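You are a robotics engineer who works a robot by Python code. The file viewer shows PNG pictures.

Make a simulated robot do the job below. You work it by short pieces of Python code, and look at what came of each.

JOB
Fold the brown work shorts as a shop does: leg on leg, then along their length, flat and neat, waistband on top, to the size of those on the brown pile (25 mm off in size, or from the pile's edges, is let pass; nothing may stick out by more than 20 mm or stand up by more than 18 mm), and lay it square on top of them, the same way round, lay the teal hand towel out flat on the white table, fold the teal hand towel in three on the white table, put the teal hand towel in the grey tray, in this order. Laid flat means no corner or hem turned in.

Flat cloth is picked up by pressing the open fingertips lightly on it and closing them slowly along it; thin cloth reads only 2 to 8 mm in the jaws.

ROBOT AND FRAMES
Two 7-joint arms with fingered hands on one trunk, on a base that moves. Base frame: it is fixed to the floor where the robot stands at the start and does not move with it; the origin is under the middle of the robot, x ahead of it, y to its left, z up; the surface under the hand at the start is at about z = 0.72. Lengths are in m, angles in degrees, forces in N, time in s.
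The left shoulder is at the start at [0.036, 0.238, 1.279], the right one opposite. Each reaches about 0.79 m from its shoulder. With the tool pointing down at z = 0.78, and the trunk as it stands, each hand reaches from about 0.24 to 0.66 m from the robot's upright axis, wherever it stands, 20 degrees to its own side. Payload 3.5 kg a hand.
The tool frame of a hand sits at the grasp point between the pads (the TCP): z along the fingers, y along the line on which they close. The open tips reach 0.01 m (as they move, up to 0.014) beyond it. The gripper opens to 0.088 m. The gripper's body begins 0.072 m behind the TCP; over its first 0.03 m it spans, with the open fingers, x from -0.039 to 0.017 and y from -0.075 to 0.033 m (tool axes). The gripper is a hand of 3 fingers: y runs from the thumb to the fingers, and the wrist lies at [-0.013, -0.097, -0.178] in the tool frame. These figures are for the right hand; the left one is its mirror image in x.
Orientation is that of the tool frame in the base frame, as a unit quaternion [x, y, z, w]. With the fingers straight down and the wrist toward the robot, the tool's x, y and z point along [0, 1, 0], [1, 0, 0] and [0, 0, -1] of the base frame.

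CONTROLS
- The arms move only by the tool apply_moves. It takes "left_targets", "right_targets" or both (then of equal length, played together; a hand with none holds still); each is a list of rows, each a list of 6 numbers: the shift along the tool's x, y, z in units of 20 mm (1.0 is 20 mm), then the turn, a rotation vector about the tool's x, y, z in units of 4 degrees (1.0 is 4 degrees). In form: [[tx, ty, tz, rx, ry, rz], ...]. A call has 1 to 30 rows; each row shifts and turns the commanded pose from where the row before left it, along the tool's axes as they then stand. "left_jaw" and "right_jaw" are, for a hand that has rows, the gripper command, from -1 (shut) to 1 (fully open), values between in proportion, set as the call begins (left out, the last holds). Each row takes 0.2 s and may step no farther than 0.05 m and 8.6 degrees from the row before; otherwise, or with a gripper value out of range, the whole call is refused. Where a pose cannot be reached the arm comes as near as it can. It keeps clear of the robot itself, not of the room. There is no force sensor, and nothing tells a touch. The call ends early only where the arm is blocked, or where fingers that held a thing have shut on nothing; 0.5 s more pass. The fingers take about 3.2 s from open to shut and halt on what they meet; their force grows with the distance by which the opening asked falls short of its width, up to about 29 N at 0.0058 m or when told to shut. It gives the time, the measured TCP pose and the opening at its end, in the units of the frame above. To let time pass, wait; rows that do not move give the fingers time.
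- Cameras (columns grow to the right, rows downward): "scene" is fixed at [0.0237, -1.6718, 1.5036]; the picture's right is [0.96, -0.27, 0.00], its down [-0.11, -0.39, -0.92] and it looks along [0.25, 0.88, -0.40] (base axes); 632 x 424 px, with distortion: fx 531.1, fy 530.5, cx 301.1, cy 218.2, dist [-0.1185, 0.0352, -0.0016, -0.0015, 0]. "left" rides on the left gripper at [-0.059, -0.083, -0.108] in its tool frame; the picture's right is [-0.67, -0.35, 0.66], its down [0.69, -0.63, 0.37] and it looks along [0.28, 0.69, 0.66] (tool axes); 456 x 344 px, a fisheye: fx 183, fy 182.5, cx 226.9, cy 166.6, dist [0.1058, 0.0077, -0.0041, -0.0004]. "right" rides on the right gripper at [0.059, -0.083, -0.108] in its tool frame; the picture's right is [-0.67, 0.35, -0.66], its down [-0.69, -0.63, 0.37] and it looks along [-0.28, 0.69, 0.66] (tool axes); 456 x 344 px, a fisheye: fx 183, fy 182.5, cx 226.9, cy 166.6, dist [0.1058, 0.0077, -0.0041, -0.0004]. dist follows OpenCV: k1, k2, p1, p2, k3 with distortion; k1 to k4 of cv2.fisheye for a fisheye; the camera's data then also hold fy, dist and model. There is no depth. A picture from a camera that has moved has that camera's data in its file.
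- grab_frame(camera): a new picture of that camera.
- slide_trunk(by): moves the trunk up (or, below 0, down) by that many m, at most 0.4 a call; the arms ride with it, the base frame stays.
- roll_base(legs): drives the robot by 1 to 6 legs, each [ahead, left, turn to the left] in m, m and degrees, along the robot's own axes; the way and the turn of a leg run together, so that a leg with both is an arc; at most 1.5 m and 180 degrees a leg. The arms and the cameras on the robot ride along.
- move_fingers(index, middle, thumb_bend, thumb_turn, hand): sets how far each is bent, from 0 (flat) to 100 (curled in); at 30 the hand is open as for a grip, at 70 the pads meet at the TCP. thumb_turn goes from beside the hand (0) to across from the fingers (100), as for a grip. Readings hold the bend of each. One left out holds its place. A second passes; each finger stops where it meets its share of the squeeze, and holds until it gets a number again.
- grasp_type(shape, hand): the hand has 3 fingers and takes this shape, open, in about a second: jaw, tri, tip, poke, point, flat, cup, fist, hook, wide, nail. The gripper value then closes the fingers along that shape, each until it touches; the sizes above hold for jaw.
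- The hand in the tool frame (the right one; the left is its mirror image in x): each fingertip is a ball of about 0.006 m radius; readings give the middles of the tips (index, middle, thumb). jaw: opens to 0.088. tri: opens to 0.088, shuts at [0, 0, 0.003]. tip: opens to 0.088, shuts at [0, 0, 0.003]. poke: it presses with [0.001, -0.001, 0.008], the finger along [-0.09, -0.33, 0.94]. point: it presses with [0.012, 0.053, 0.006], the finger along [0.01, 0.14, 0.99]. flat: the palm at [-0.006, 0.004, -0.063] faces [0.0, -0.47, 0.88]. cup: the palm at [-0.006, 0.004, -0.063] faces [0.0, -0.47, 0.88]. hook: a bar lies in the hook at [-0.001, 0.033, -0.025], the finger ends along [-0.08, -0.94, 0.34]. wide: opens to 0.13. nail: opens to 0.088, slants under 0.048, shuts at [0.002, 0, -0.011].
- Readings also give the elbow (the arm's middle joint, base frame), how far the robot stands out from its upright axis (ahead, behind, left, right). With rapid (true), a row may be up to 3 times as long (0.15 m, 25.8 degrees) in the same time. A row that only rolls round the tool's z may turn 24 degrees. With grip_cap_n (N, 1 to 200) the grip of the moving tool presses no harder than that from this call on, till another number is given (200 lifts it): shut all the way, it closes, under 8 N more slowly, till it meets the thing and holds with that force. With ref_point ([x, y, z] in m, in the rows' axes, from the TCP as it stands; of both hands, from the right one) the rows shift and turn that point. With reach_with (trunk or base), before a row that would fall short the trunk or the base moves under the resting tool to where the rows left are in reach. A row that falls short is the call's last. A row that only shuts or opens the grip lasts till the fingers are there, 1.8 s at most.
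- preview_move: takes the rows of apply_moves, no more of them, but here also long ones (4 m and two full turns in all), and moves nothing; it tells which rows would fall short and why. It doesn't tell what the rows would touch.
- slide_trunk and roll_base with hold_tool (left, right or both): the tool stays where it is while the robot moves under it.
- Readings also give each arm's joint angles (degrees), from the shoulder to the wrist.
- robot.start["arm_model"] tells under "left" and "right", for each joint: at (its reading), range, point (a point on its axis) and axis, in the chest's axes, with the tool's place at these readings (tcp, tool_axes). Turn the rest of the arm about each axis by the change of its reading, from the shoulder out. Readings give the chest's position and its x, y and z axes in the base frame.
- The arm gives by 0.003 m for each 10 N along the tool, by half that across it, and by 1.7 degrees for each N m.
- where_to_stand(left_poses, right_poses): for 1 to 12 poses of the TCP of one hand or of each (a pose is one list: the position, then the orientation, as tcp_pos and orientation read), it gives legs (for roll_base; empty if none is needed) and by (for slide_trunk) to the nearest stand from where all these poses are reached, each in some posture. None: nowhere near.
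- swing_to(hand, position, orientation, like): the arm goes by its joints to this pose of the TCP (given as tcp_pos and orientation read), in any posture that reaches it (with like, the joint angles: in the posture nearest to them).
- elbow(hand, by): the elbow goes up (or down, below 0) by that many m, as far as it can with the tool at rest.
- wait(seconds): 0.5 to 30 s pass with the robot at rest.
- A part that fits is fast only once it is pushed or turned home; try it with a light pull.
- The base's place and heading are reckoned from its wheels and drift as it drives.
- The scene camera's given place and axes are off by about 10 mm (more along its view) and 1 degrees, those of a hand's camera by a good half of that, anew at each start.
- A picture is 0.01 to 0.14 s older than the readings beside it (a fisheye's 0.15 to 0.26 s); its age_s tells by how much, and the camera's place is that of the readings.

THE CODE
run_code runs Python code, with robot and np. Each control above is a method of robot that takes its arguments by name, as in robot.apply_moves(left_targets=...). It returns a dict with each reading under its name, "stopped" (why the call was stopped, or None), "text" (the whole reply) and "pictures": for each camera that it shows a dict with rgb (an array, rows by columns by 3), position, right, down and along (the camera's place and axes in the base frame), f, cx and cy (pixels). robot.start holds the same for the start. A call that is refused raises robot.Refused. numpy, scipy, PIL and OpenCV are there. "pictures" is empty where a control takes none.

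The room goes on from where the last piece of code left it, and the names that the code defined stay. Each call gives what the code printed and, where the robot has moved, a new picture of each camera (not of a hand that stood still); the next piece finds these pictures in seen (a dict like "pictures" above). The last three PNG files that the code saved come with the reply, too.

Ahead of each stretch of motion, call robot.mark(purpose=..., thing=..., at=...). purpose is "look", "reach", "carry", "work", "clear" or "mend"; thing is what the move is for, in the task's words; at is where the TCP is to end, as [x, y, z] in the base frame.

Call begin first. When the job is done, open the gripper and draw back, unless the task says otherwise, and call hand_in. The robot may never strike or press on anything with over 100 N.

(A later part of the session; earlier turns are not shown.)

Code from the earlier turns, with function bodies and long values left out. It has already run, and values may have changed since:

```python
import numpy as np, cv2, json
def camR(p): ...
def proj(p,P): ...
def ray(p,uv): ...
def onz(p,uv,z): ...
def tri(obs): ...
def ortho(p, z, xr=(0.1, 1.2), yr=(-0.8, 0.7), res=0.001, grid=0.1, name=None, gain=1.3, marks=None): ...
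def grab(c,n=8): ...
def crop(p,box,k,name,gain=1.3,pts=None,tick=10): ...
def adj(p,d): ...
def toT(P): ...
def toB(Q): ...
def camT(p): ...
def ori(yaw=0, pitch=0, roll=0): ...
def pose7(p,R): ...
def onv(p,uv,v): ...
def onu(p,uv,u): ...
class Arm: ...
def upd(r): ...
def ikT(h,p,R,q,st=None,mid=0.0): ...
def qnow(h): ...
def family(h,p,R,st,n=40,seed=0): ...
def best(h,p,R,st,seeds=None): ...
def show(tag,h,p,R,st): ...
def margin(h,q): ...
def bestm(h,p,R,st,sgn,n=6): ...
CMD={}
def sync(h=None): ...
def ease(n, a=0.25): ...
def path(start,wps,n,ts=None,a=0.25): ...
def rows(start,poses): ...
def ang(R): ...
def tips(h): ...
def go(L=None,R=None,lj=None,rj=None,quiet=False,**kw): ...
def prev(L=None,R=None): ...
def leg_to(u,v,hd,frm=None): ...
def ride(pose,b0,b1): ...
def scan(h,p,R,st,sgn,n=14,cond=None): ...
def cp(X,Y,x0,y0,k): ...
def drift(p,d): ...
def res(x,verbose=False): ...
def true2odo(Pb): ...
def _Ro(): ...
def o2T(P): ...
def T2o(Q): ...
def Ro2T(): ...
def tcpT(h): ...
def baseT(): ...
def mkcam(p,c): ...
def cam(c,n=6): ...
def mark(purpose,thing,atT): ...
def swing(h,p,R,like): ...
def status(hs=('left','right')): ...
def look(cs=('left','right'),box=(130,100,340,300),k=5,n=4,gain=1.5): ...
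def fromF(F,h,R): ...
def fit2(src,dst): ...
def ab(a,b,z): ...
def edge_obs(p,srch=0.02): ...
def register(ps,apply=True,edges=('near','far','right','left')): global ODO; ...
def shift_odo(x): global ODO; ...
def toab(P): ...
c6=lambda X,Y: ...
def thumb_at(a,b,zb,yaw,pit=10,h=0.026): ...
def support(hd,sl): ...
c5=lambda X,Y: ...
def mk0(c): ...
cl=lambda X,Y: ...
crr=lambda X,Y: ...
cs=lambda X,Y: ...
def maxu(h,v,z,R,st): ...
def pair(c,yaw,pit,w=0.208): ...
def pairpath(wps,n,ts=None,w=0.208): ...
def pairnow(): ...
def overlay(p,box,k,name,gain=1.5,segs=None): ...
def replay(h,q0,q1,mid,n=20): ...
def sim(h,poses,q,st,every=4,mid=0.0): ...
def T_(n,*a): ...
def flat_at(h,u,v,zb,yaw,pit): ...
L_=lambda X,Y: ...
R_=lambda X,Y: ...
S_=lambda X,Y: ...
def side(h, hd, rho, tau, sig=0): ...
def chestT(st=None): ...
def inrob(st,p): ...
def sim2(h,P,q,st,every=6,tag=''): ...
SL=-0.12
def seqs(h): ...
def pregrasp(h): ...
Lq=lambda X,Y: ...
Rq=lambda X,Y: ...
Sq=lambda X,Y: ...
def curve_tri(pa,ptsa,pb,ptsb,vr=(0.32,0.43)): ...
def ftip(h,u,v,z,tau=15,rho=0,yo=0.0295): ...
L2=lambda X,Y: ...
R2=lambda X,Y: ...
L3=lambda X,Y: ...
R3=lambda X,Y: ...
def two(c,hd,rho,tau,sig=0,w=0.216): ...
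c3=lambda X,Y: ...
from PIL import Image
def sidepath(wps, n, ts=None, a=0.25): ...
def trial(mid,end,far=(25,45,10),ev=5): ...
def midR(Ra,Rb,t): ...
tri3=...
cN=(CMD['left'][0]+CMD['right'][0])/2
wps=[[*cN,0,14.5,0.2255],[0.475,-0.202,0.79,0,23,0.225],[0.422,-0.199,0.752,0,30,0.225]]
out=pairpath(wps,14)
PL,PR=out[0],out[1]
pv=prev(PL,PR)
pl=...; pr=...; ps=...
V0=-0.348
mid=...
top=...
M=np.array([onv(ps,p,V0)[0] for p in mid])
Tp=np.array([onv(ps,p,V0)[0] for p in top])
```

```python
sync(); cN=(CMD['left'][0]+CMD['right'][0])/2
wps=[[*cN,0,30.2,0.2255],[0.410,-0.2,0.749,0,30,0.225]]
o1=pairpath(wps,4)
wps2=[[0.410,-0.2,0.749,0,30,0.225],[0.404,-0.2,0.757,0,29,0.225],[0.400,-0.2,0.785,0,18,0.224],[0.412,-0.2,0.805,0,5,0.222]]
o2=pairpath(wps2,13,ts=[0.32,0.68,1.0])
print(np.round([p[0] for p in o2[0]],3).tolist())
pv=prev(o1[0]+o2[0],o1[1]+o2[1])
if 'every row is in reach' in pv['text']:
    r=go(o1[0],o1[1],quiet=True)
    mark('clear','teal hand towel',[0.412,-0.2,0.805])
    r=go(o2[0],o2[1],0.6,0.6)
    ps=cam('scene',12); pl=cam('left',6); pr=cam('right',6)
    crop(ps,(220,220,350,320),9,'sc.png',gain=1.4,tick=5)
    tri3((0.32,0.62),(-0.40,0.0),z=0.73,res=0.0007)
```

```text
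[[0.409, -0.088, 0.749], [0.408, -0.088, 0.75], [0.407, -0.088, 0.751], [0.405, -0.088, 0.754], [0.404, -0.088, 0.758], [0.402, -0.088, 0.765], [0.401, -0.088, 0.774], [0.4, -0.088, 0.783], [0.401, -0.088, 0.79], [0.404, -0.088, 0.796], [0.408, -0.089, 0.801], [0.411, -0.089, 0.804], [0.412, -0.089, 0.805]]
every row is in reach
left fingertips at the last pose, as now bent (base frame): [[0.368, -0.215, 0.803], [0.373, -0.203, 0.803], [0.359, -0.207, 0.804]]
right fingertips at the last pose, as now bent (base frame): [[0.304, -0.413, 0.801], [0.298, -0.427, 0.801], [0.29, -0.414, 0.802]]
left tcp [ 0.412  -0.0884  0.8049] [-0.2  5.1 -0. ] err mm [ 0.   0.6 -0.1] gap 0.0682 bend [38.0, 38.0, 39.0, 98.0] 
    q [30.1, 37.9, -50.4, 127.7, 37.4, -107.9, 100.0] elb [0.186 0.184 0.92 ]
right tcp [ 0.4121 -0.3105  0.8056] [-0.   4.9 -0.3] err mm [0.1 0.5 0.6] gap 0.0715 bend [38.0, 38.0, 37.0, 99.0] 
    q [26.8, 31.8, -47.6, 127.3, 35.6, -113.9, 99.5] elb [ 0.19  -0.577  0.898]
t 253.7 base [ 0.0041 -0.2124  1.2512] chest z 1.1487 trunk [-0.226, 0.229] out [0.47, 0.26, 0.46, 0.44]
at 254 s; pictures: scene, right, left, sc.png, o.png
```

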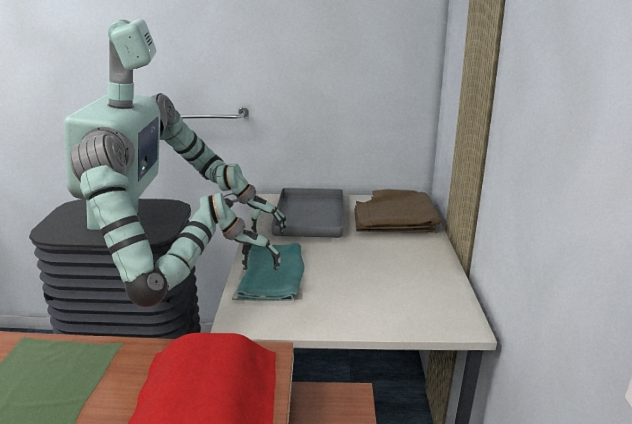

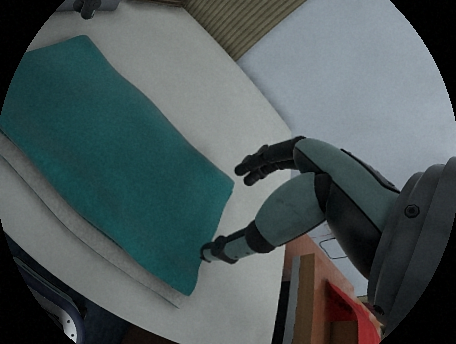

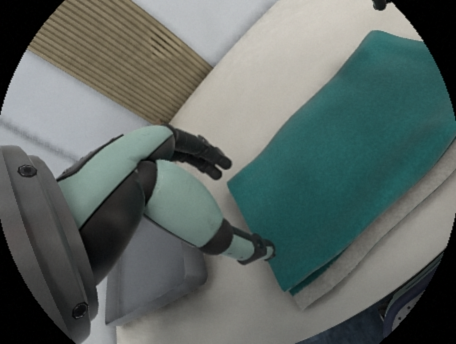

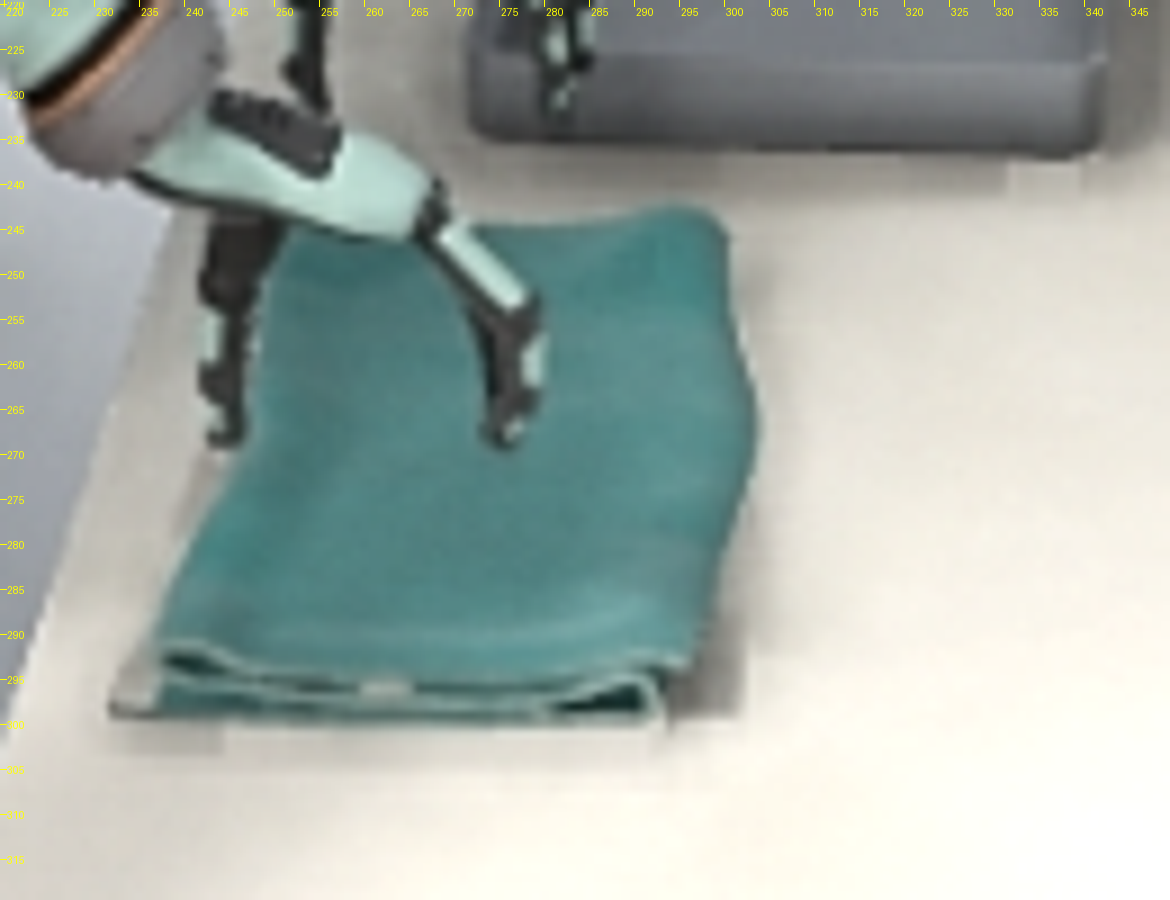

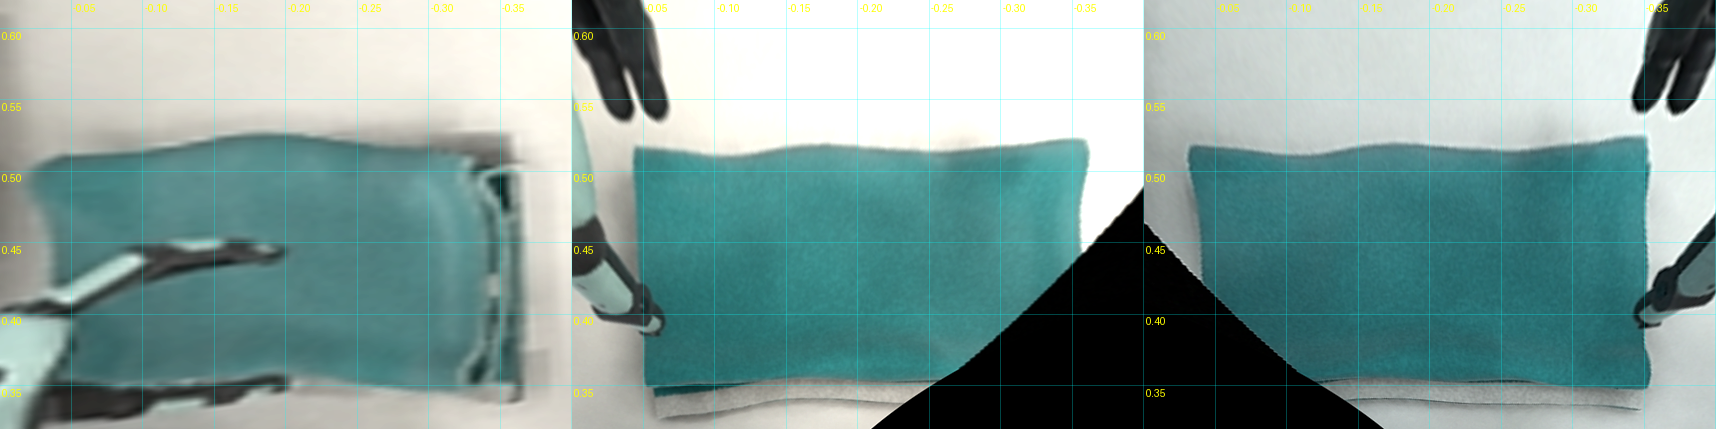

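```python
pl=cam('left',12); pr=cam('right',12); ps=cam('scene',16)
crop(pl,(220,120,456,330),5,'l.png',gain=2.0); crop(pr,(0,110,250,320),5,'r.png',gain=1.8)
V0=-0.35
for n,(X,Y) in dict(hem=(110,708),topfold=(160,658),loop_top=(180,642),loop_bot=(185,675),mid1=(250,688),mid2=(380,703),top2=(380,680),botfold=(656,700),tophem=(690,662),bot=(380,722)).items():
    print(n,onv(ps,cp(X,Y,220,220,9),V0))
crop(ps,(225,280,305,305),14,'sc.png',gain=1.5,tick=5)
```

```text
hem [[ 0.3371 -0.35    0.7238]]
topfold [[ 0.3533 -0.35    0.7419]]
loop_top [[ 0.3596 -0.35    0.7477]]
loop_bot [[ 0.3605 -0.35    0.7361]]
mid1 [[ 0.38  -0.35   0.732]]
mid2 [[ 0.419  -0.35    0.7277]]
top2 [[ 0.4193 -0.35    0.7359]]
botfold [[ 0.5019 -0.35    0.7308]]
tophem [[ 0.5122 -0.35    0.7444]]
bot [[ 0.4188 -0.35    0.721 ]]
at 254 s; pictures: l.png, r.png, sc.png
```

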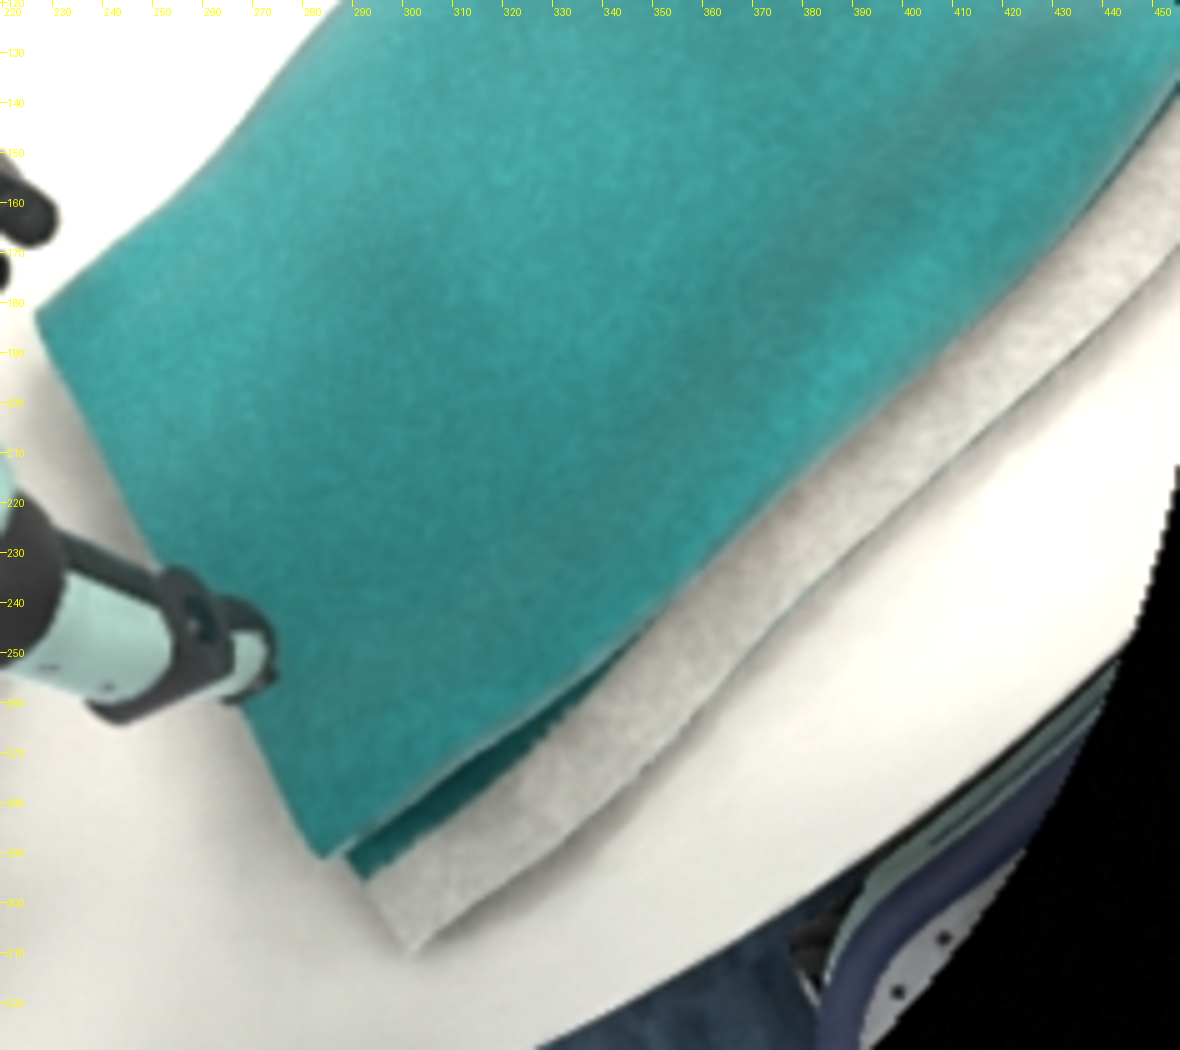

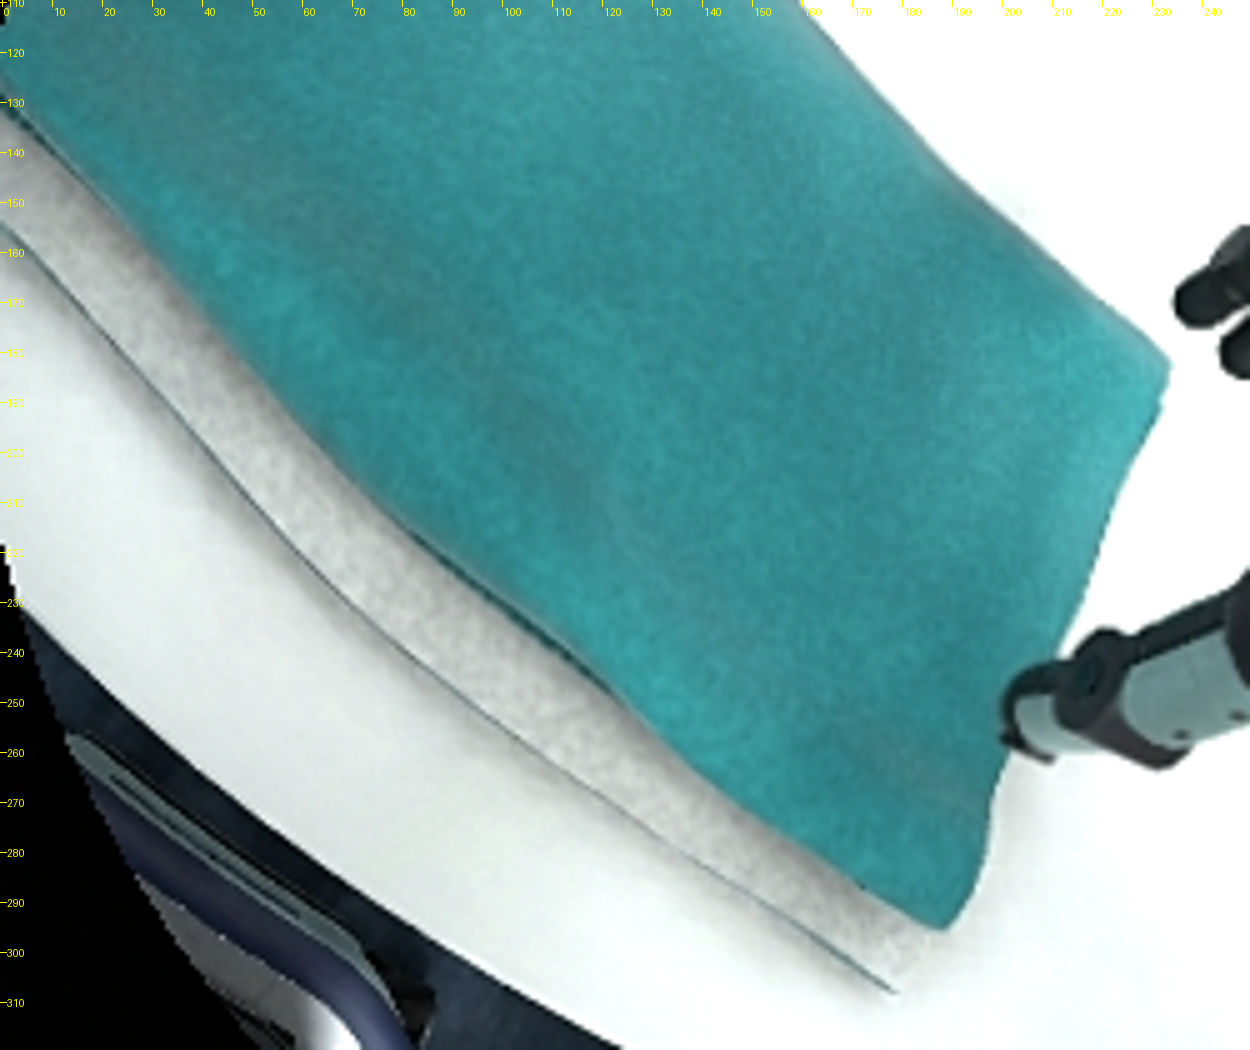

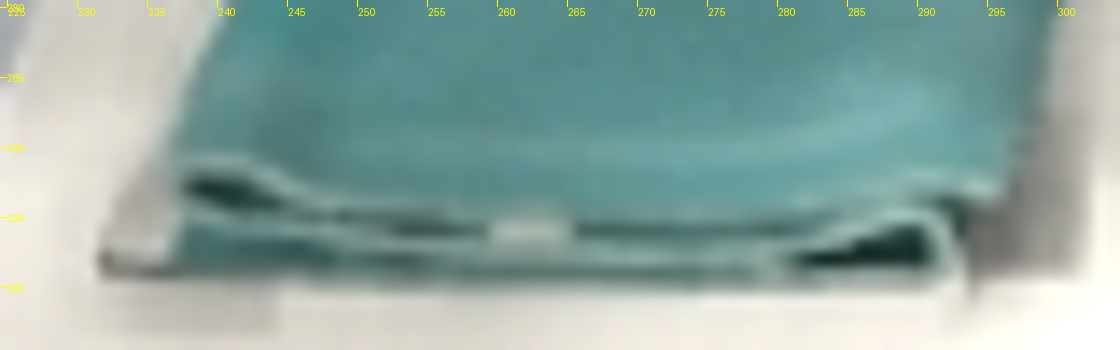

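```python
b=baseT(); print(b)
stB=(b[0]-0.10,b[1],b[2],SL)
sync()
# poses after riding back
def rideT(pose,d): return (pose[0]+np.array(d),pose[1])
d=[-0.10*np.cos(np.radians(b[2])),-0.10*np.sin(np.radians(b[2])),0]
cN=(CMD['left'][0]+CMD['right'][0])/2+np.array(d)
wps=[[*cN,0,5,0.222],[0.335,-0.2,0.79,0,30,0.222],[0.350,-0.2,0.756,0,45,0.222],[0.383,-0.2,0.749,0,45,0.222],[0.40,-0.2,0.81,0,35,0.222],[0.365,-0.2,0.748,0,42,0.222]]
o=pairpath(wps,40)
sim2('left',o[0],qnow('left'),stB,5,''); sim2('right',o[1],qnow('right'),stB,5,'')
```

```text
[ 0.0041 -0.2124  1.2512]
 l 4 [ 0.319 -0.09   0.803] e0.000/0 m16 [  29   39  -55  127   25 -102  101] elb [0.08 0.19 0.92] wr [ 0.19 -0.08  0.96]
 l 9 [ 0.332 -0.089  0.793] e0.000/0 m21 [ 27  40 -63 123  -1 -91 108] elb [0.07 0.19 0.92] wr [ 0.16 -0.08  0.91]
 l 14 [ 0.345 -0.089  0.764] e0.000/0 m34 [ 26  38 -70 110 -29 -85 123] elb [0.06 0.18 0.91] wr [ 0.15 -0.08  0.83]
 l 19 [ 0.366 -0.089  0.751] e0.000/0 m41 [ 28  36 -71 103 -33 -83 127] elb [0.07 0.17 0.91] wr [ 0.17 -0.08  0.81]
 l 24 [ 0.39  -0.089  0.764] e0.000/0 m40 [ 31  37 -69 103 -26 -81 123] elb [0.09 0.17 0.91] wr [ 0.2  -0.08  0.83]
 l 29 [ 0.399 -0.089  0.809] e0.000/0 m30 [ 35  40 -63 113  -7 -84 110] elb [0.11 0.19 0.93] wr [ 0.22 -0.08  0.9 ]
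 l 34 [ 0.379 -0.089  0.775] e0.000/0 m34 [ 31  38 -67 109 -19 -82 117] elb [0.09 0.18 0.92] wr [ 0.19 -0.08  0.85]
 l 39 [ 0.365 -0.089  0.748] e0.000/0 m40 [ 28  37 -70 104 -29 -82 124] elb [0.07 0.18 0.91] wr [ 0.17 -0.08  0.82]
 r 4 [ 0.319 -0.312  0.803] e0.000/0 m17 [  26   34  -53  127   23 -106  101] elb [ 0.09 -0.59  0.9 ] wr [ 0.19 -0.33  0.96]
 r 9 [ 0.332 -0.311  0.793] e0.000/0 m21 [ 26  37 -62 122  -2 -96 108] elb [ 0.08 -0.6   0.91] wr [ 0.16 -0.32  0.91]
 r 14 [ 0.345 -0.311  0.764] e0.000/0 m34 [ 25  35 -70 109 -28 -90 123] elb [ 0.07 -0.59  0.9 ] wr [ 0.15 -0.32  0.83]
 r 19 [ 0.366 -0.311  0.751] e0.000/0 m41 [ 27  34 -71 102 -31 -87 127] elb [ 0.09 -0.58  0.9 ] wr [ 0.17 -0.32  0.81]
 r 24 [ 0.39  -0.311  0.764] e0.000/0 m41 [ 31  34 -69 103 -25 -85 123] elb [ 0.1  -0.58  0.91] wr [ 0.2  -0.32  0.83]
 r 29 [ 0.399 -0.311  0.809] e0.000/0 m30 [ 33  37 -62 113  -7 -88 111] elb [ 0.12 -0.59  0.92] wr [ 0.22 -0.32  0.9 ]
 r 34 [ 0.379 -0.311  0.775] e0.000/0 m35 [ 30  36 -67 109 -18 -87 118] elb [ 0.1  -0.59  0.91] wr [ 0.19 -0.32  0.85]
 r 39 [ 0.365 -0.311  0.748] e0.000/0 m40 [ 27  34 -70 103 -28 -86 124] elb [ 0.09 -0.58  0.9 ] wr [ 0.17 -0.32  0.82]
at 254 s; pictures: none, as the robot has not moved
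```

```python
mark('mend','teal hand towel',[0.383,-0.2,0.749])
r=robot.roll_base(legs=[[-0.10,0,0]]); upd(r); print(r['stopped']); sync(); status()
cN=(CMD['left'][0]+CMD['right'][0])/2
wps=[[*cN,0,5,0.222],[0.332,-0.2,0.79,0,30,0.222],[0.349,-0.2,0.760,0,45,0.222]]
o=pairpath(wps,12)
pv=prev(o[0],o[1])
if 'every row is in reach' in pv['text']:
    r=go(o[0],o[1],-0.3,-0.3)
    for h in ('left','right'): print(h,np.round(np.array(tips(h)),4).tolist())
    ps=cam('scene',12); pl=cam('left',8); pr=cam('right',8)
    crop(ps,(200,220,330,320),9,'sc.png',gain=1.4,tick=5)
    crop(pl,(160,60,420,320),4,'l.png',gain=1.8); crop(pr,(50,60,310,320),4,'r.png',gain=1.8)
```

```text
None
left tcp [ 0.3126 -0.0908  0.8051] [-0.2  5.1 -0. ] err mm [0. 0. 0.] gap 0.0682 bend [38.0, 38.0, 39.0, 98.0] 
    q [30.2, 37.8, -50.3, 127.7, 37.5, -107.9, 99.9] elb [0.088 0.182 0.92 ]
right tcp [ 0.3123 -0.3126  0.8051] [-0.   4.9 -0.3] err mm [0. 0. 0.] gap 0.0715 bend [38.0, 38.0, 37.0, 99.0] 
    q [26.9, 31.8, -47.7, 127.2, 35.6, -113.7, 99.5] elb [ 0.09  -0.579  0.898]
t 255.4 base [-0.0984 -0.2161  1.4512] chest z 1.1487 trunk [-0.226, 0.229] out [0.47, 0.26, 0.46, 0.44]
every row is in reach
left fingertips at the last pose, as now bent (base frame): [[0.332, -0.201, 0.787], [0.336, -0.188, 0.787], [0.276, -0.179, 0.729]]
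right fingertips at the last pose, as now bent (base frame): [[0.269, -0.403, 0.787], [0.265, -0.417, 0.786], [0.211, -0.391, 0.728]]
left tcp [ 0.3485 -0.089   0.7603] [ 0.1 45.   0.1] err mm [-0.5  0.   0.3] gap 0.0288 bend [56.0, 56.0, 57.0, 100.0] 
    q [25.4, 37.4, -70.1, 107.7, -33.0, -84.6, 124.5] elb [0.056 0.18  0.903]
right tcp [ 0.3492 -0.3111  0.7602] [-0.2 45.2  0.2] err mm [ 0.2 -0.1  0.2] gap 0.0316 bend [56.0, 56.0, 55.0, 100.0] 
    q [25.4, 34.3, -70.6, 106.8, -31.4, -89.3, 125.1] elb [ 0.073 -0.589  0.895]
t 258.2 base [-0.0982 -0.2161  1.4512] chest z 1.1484 trunk [-0.226, 0.229] out [0.48, 0.26, 0.46, 0.44]
left [[0.3657, -0.0942, 0.7725], [0.3646, -0.0797, 0.7723], [0.3359, -0.0891, 0.7428]]
right [[0.366, -0.3063, 0.7725], [0.3661, -0.3201, 0.773], [0.3353, -0.3108, 0.7442]]
at 258 s; pictures: scene, right, left, sc.png, l.png, r.png
```

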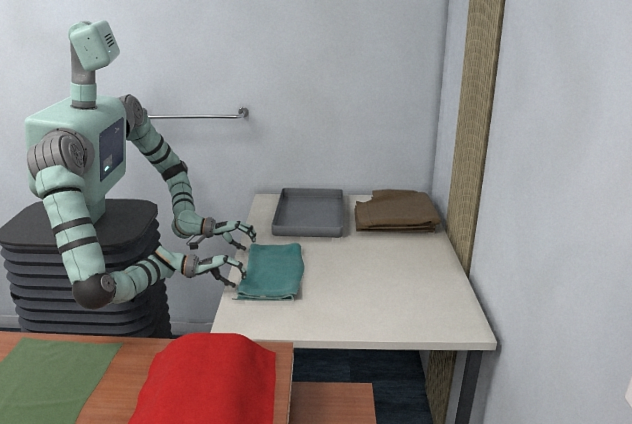

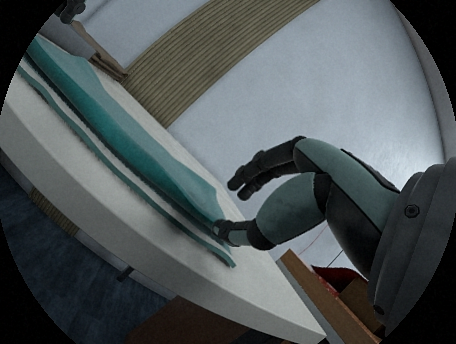

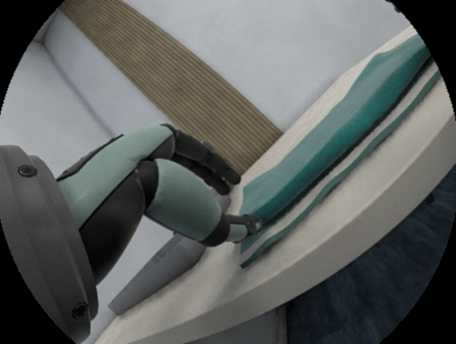

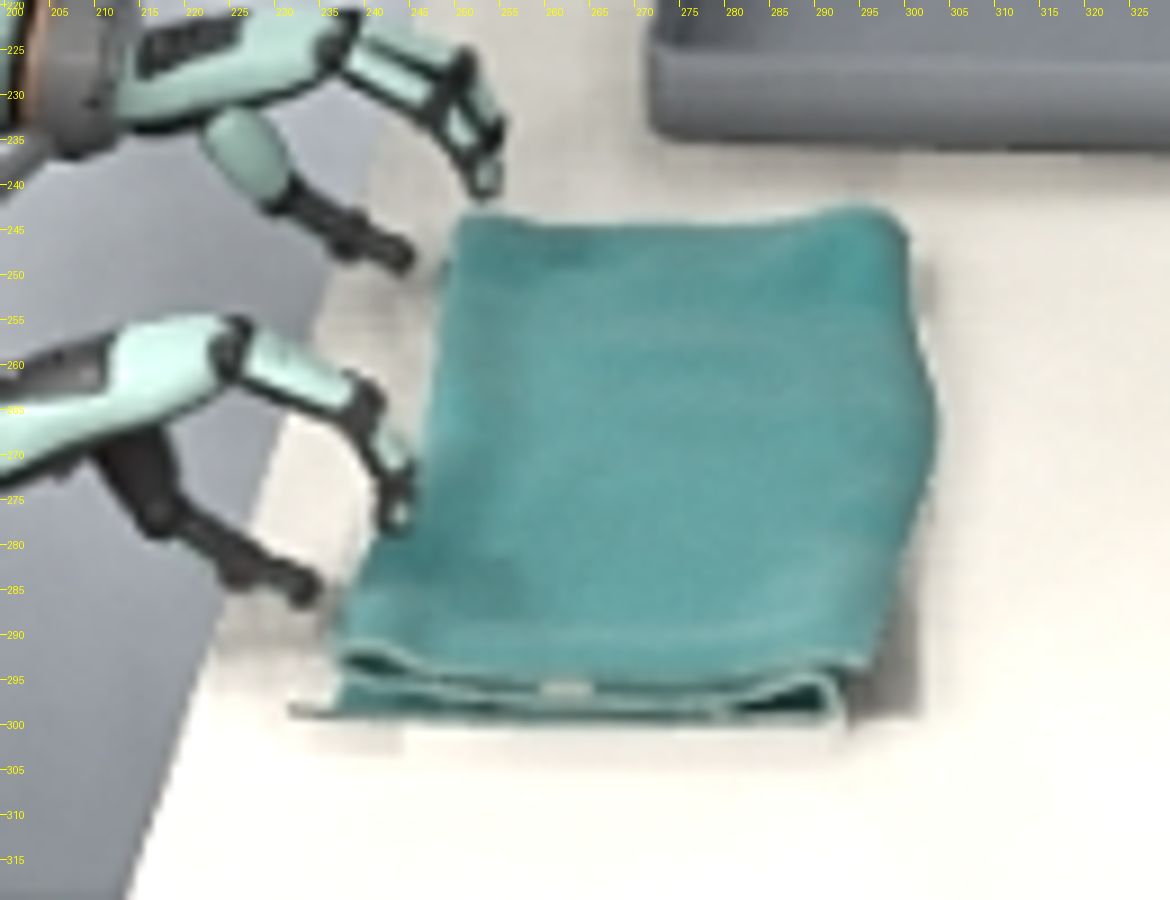

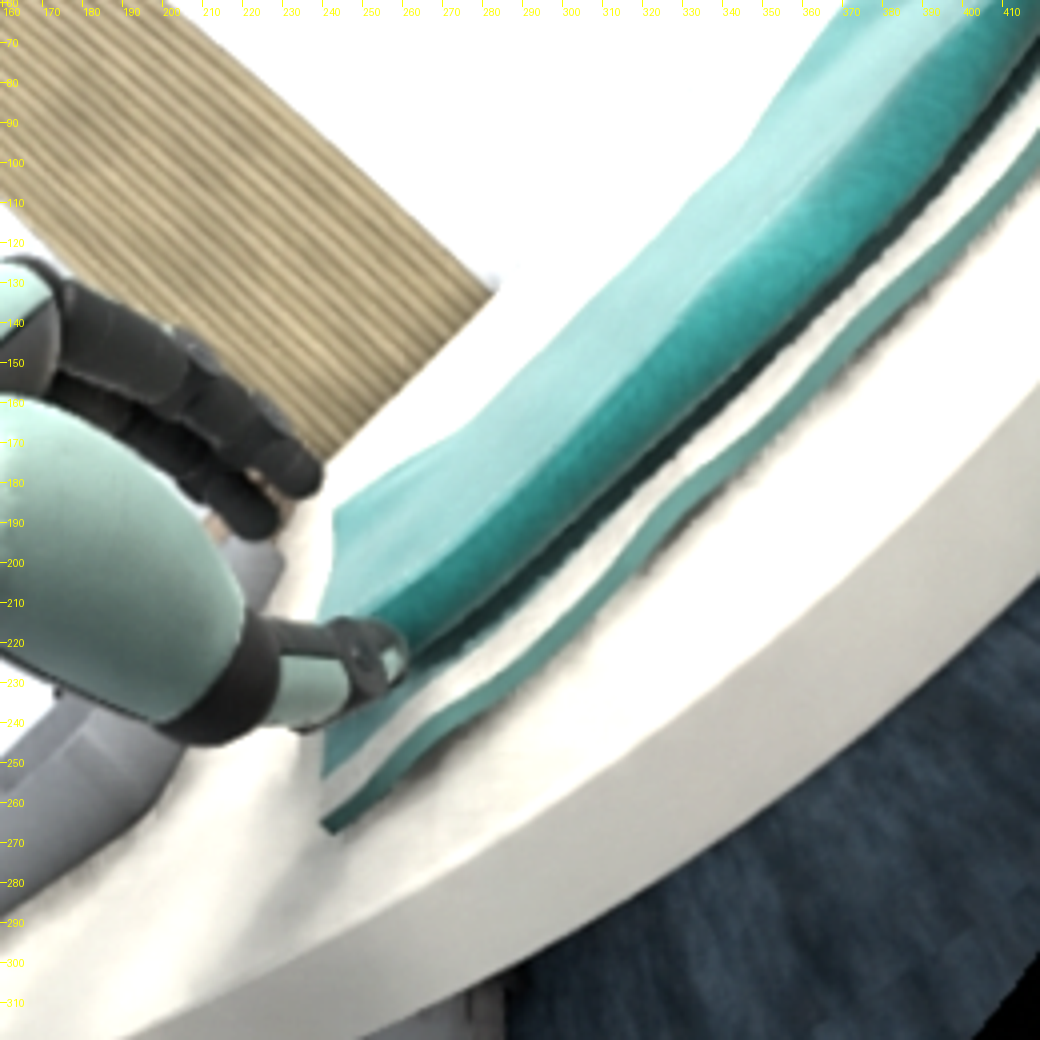

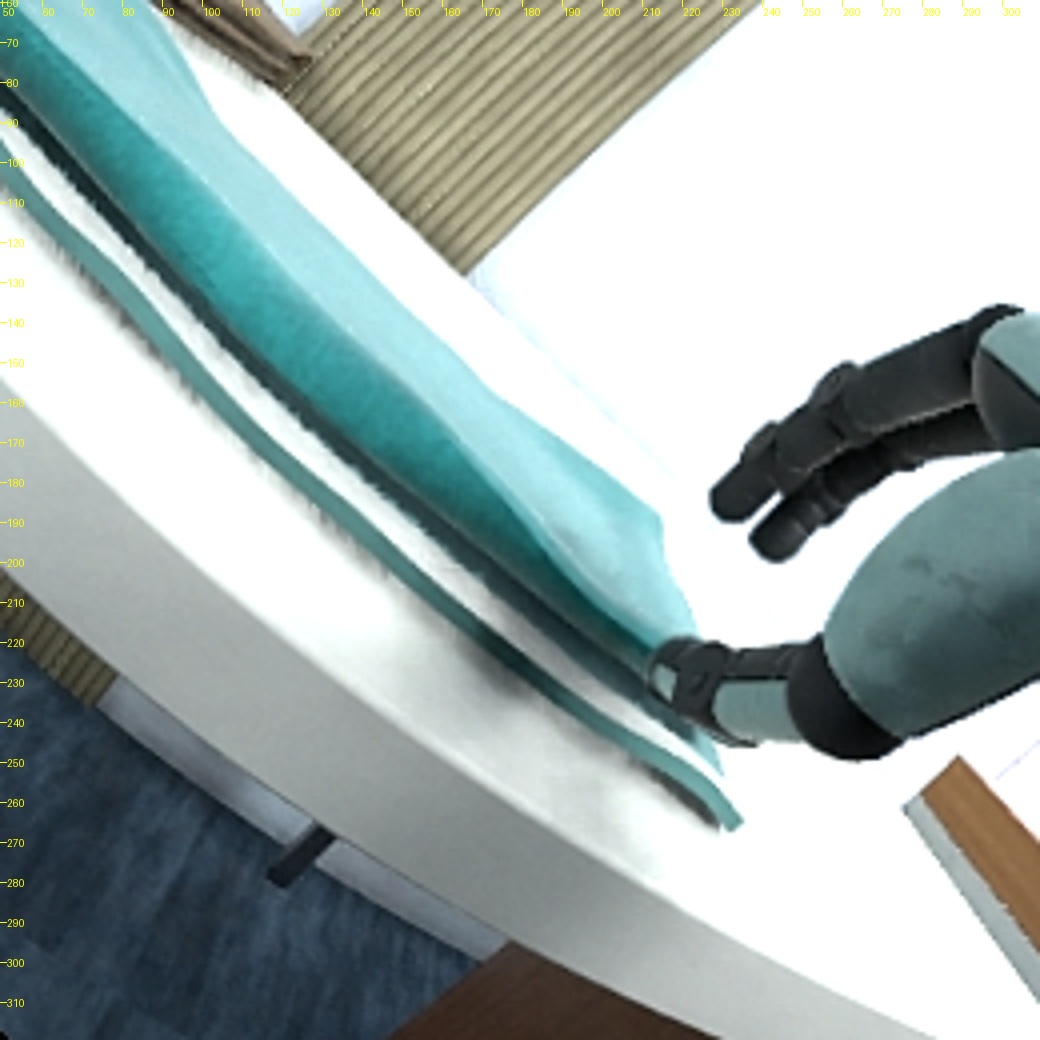

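```python
import cv2
from PIL import ImageDraw
def front(p,u,vr,zr,res=0.0002,gain=1.7):
    vs=np.arange(vr[1],vr[0],-res); zs=np.arange(zr[1],zr[0],-res)
    V,Z=np.meshgrid(vs,zs); P=np.stack([np.full(V.size,u),V.ravel(),Z.ravel()],1)
    uv=np.asarray(proj(p,P))[:,:2].astype(np.float32)
    im=cv2.remap(np.asarray(p['rgb']).astype(np.float32),uv[:,0].reshape(V.shape),uv[:,1].reshape(V.shape),cv2.INTER_CUBIC)
    im=Image.fromarray(np.clip(im*gain,0,255).astype(np.uint8)); d=ImageDraw.Draw(im)
    for z in np.arange(np.ceil(zr[0]*100)/100,zr[1],0.01):
        y=(zr[1]-z)/res; d.line([(0,y),(im.width,y)],fill=(255,0,0),width=1); d.text((2,y),f'{z:.2f}',fill=(255,0,0))
    for v in np.arange(np.ceil(vr[0]*50)/50,vr[1],0.02):
        x=(vr[1]-v)/res; d.line([(x,0),(x,8)],fill=(255,0,0)); d.text((x,8),f'{v:.2f}',fill=(255,0,0))
    return im
def stack(ims,name):
    im=Image.new('RGB',(max(i.width for i in ims),sum(i.height for i in ims))); y=0
    for i in ims: im.paste(i,(0,y)); y+=i.height
    im.save(name)
stack([front(pl,0.354,(-0.36,-0.04),(0.70,0.765)),front(pr,0.354,(-0.36,-0.04),(0.70,0.765))],'f.png')
stack([front(pl,0.306,(-0.36,-0.04),(0.69,0.73)),front(pr,0.306,(-0.36,-0.04),(0.69,0.73))],'g.png')
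for h in ('left','right'):
    t=np.array(tips(h)); print(h, np.round(proj(ps,t),1).tolist())
```

```text
left [[252.8, 240.3], [253.1, 238.3], [244.0, 247.9]]
right [[243.6, 274.7], [242.9, 277.1], [232.8, 284.2]]
at 258 s; pictures: f.png, g.png
```

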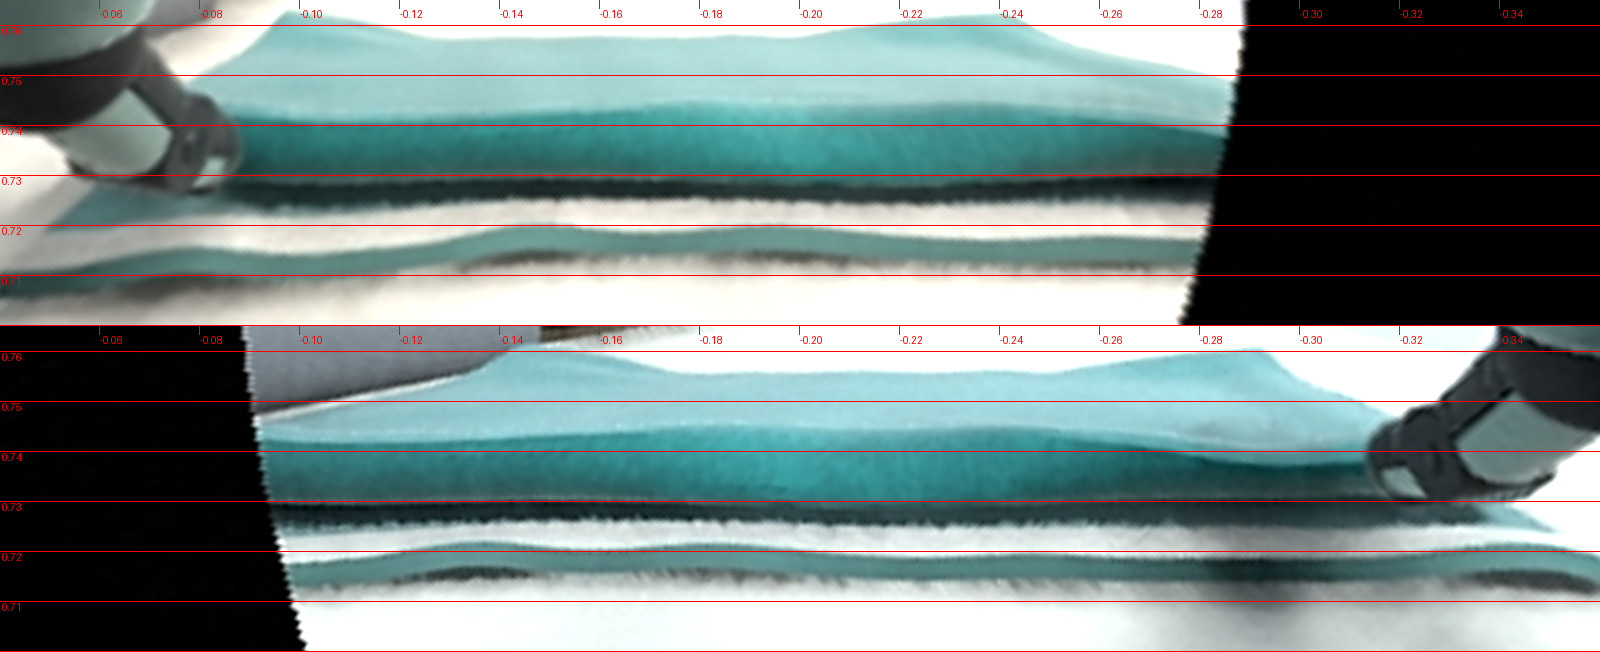

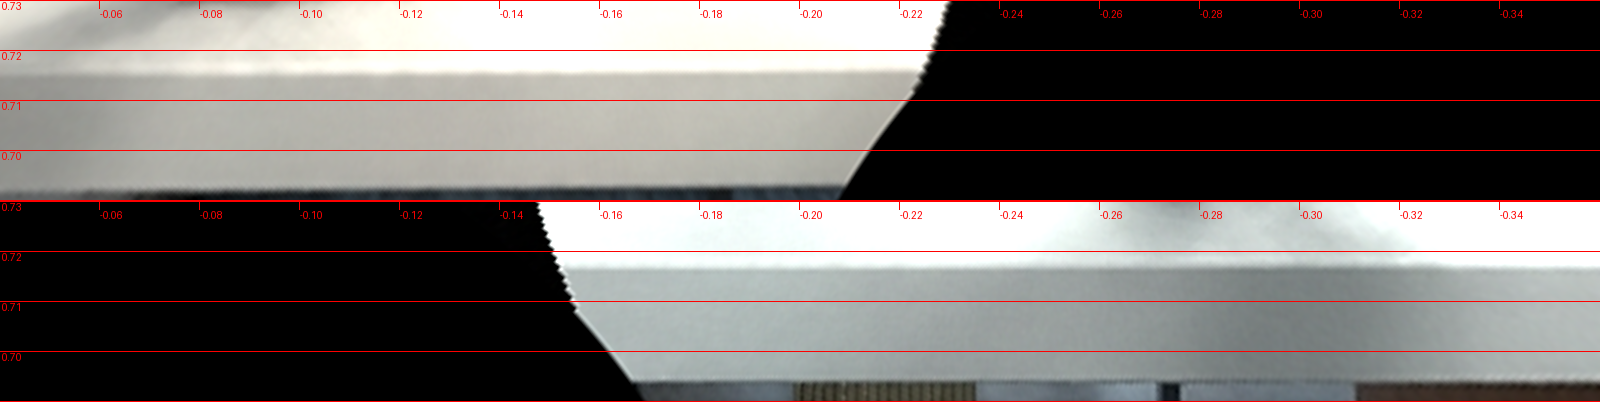

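```python
sync(); cN=(CMD['left'][0]+CMD['right'][0])/2
wps=[[*cN,0,45,0.222],[0.360,-0.2,0.754,0,22,0.222],[0.3655,-0.2,0.7402,0,8,0.222]]
o=pairpath(wps,11)
pv=prev(o[0],o[1])
if 'every row is in reach' in pv['text']:
    r=go(o[0],o[1],-0.18,-0.18)
    for h in ('left','right'): print(h,np.round(np.array(tips(h)),4).tolist())
    ps=cam('scene',12); pl=cam('left',8); pr=cam('right',8)
    crop(ps,(200,220,330,320),9,'sc.png',gain=1.4,tick=5)
    crop(pl,(180,130,340,290),6,'l.png',gain=1.8); crop(pr,(130,130,290,290),6,'r.png',gain=1.8)
```

```text
every row is in reach
left fingertips at the last pose, as now bent (base frame): [[0.339, -0.204, 0.739], [0.343, -0.19, 0.74], [0.299, -0.186, 0.734]]
right fingertips at the last pose, as now bent (base frame): [[0.275, -0.405, 0.74], [0.271, -0.419, 0.74], [0.234, -0.398, 0.735]]
left tcp [ 0.3659 -0.0893  0.74  ] [-0.3  8.2 -0.2] err mm [ 0.4 -0.3 -0.2] gap 0.034 bend [53.0, 54.0, 54.0, 100.0] 
    q [36.1, 38.7, -59.5, 109.9, 24.5, -85.8, 99.3] elb [0.112 0.179 0.933]
right tcp [ 0.3654 -0.3105  0.7398] [ 0.5  8.1 -0.2] err mm [-0.1  0.5 -0.4] gap 0.0366 bend [54.0, 54.0, 52.0, 100.0] 
    q [33.9, 34.7, -57.2, 109.6, 23.7, -90.7, 99.7] elb [ 0.12  -0.583  0.918]
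t 260.6 base [-0.0982 -0.2161  1.4512] chest z 1.1487 trunk [-0.226, 0.229] out [0.52, 0.26, 0.46, 0.44]
left [[0.3907, -0.0941, 0.7398], [0.3903, -0.0806, 0.7406], [0.3413, -0.089, 0.7336]]
right [[0.3894, -0.3055, 0.7406], [0.3897, -0.3191, 0.7404], [0.3419, -0.3108, 0.7343]]
at 261 s; pictures: scene, right, left, sc.png, l.png, r.png
```

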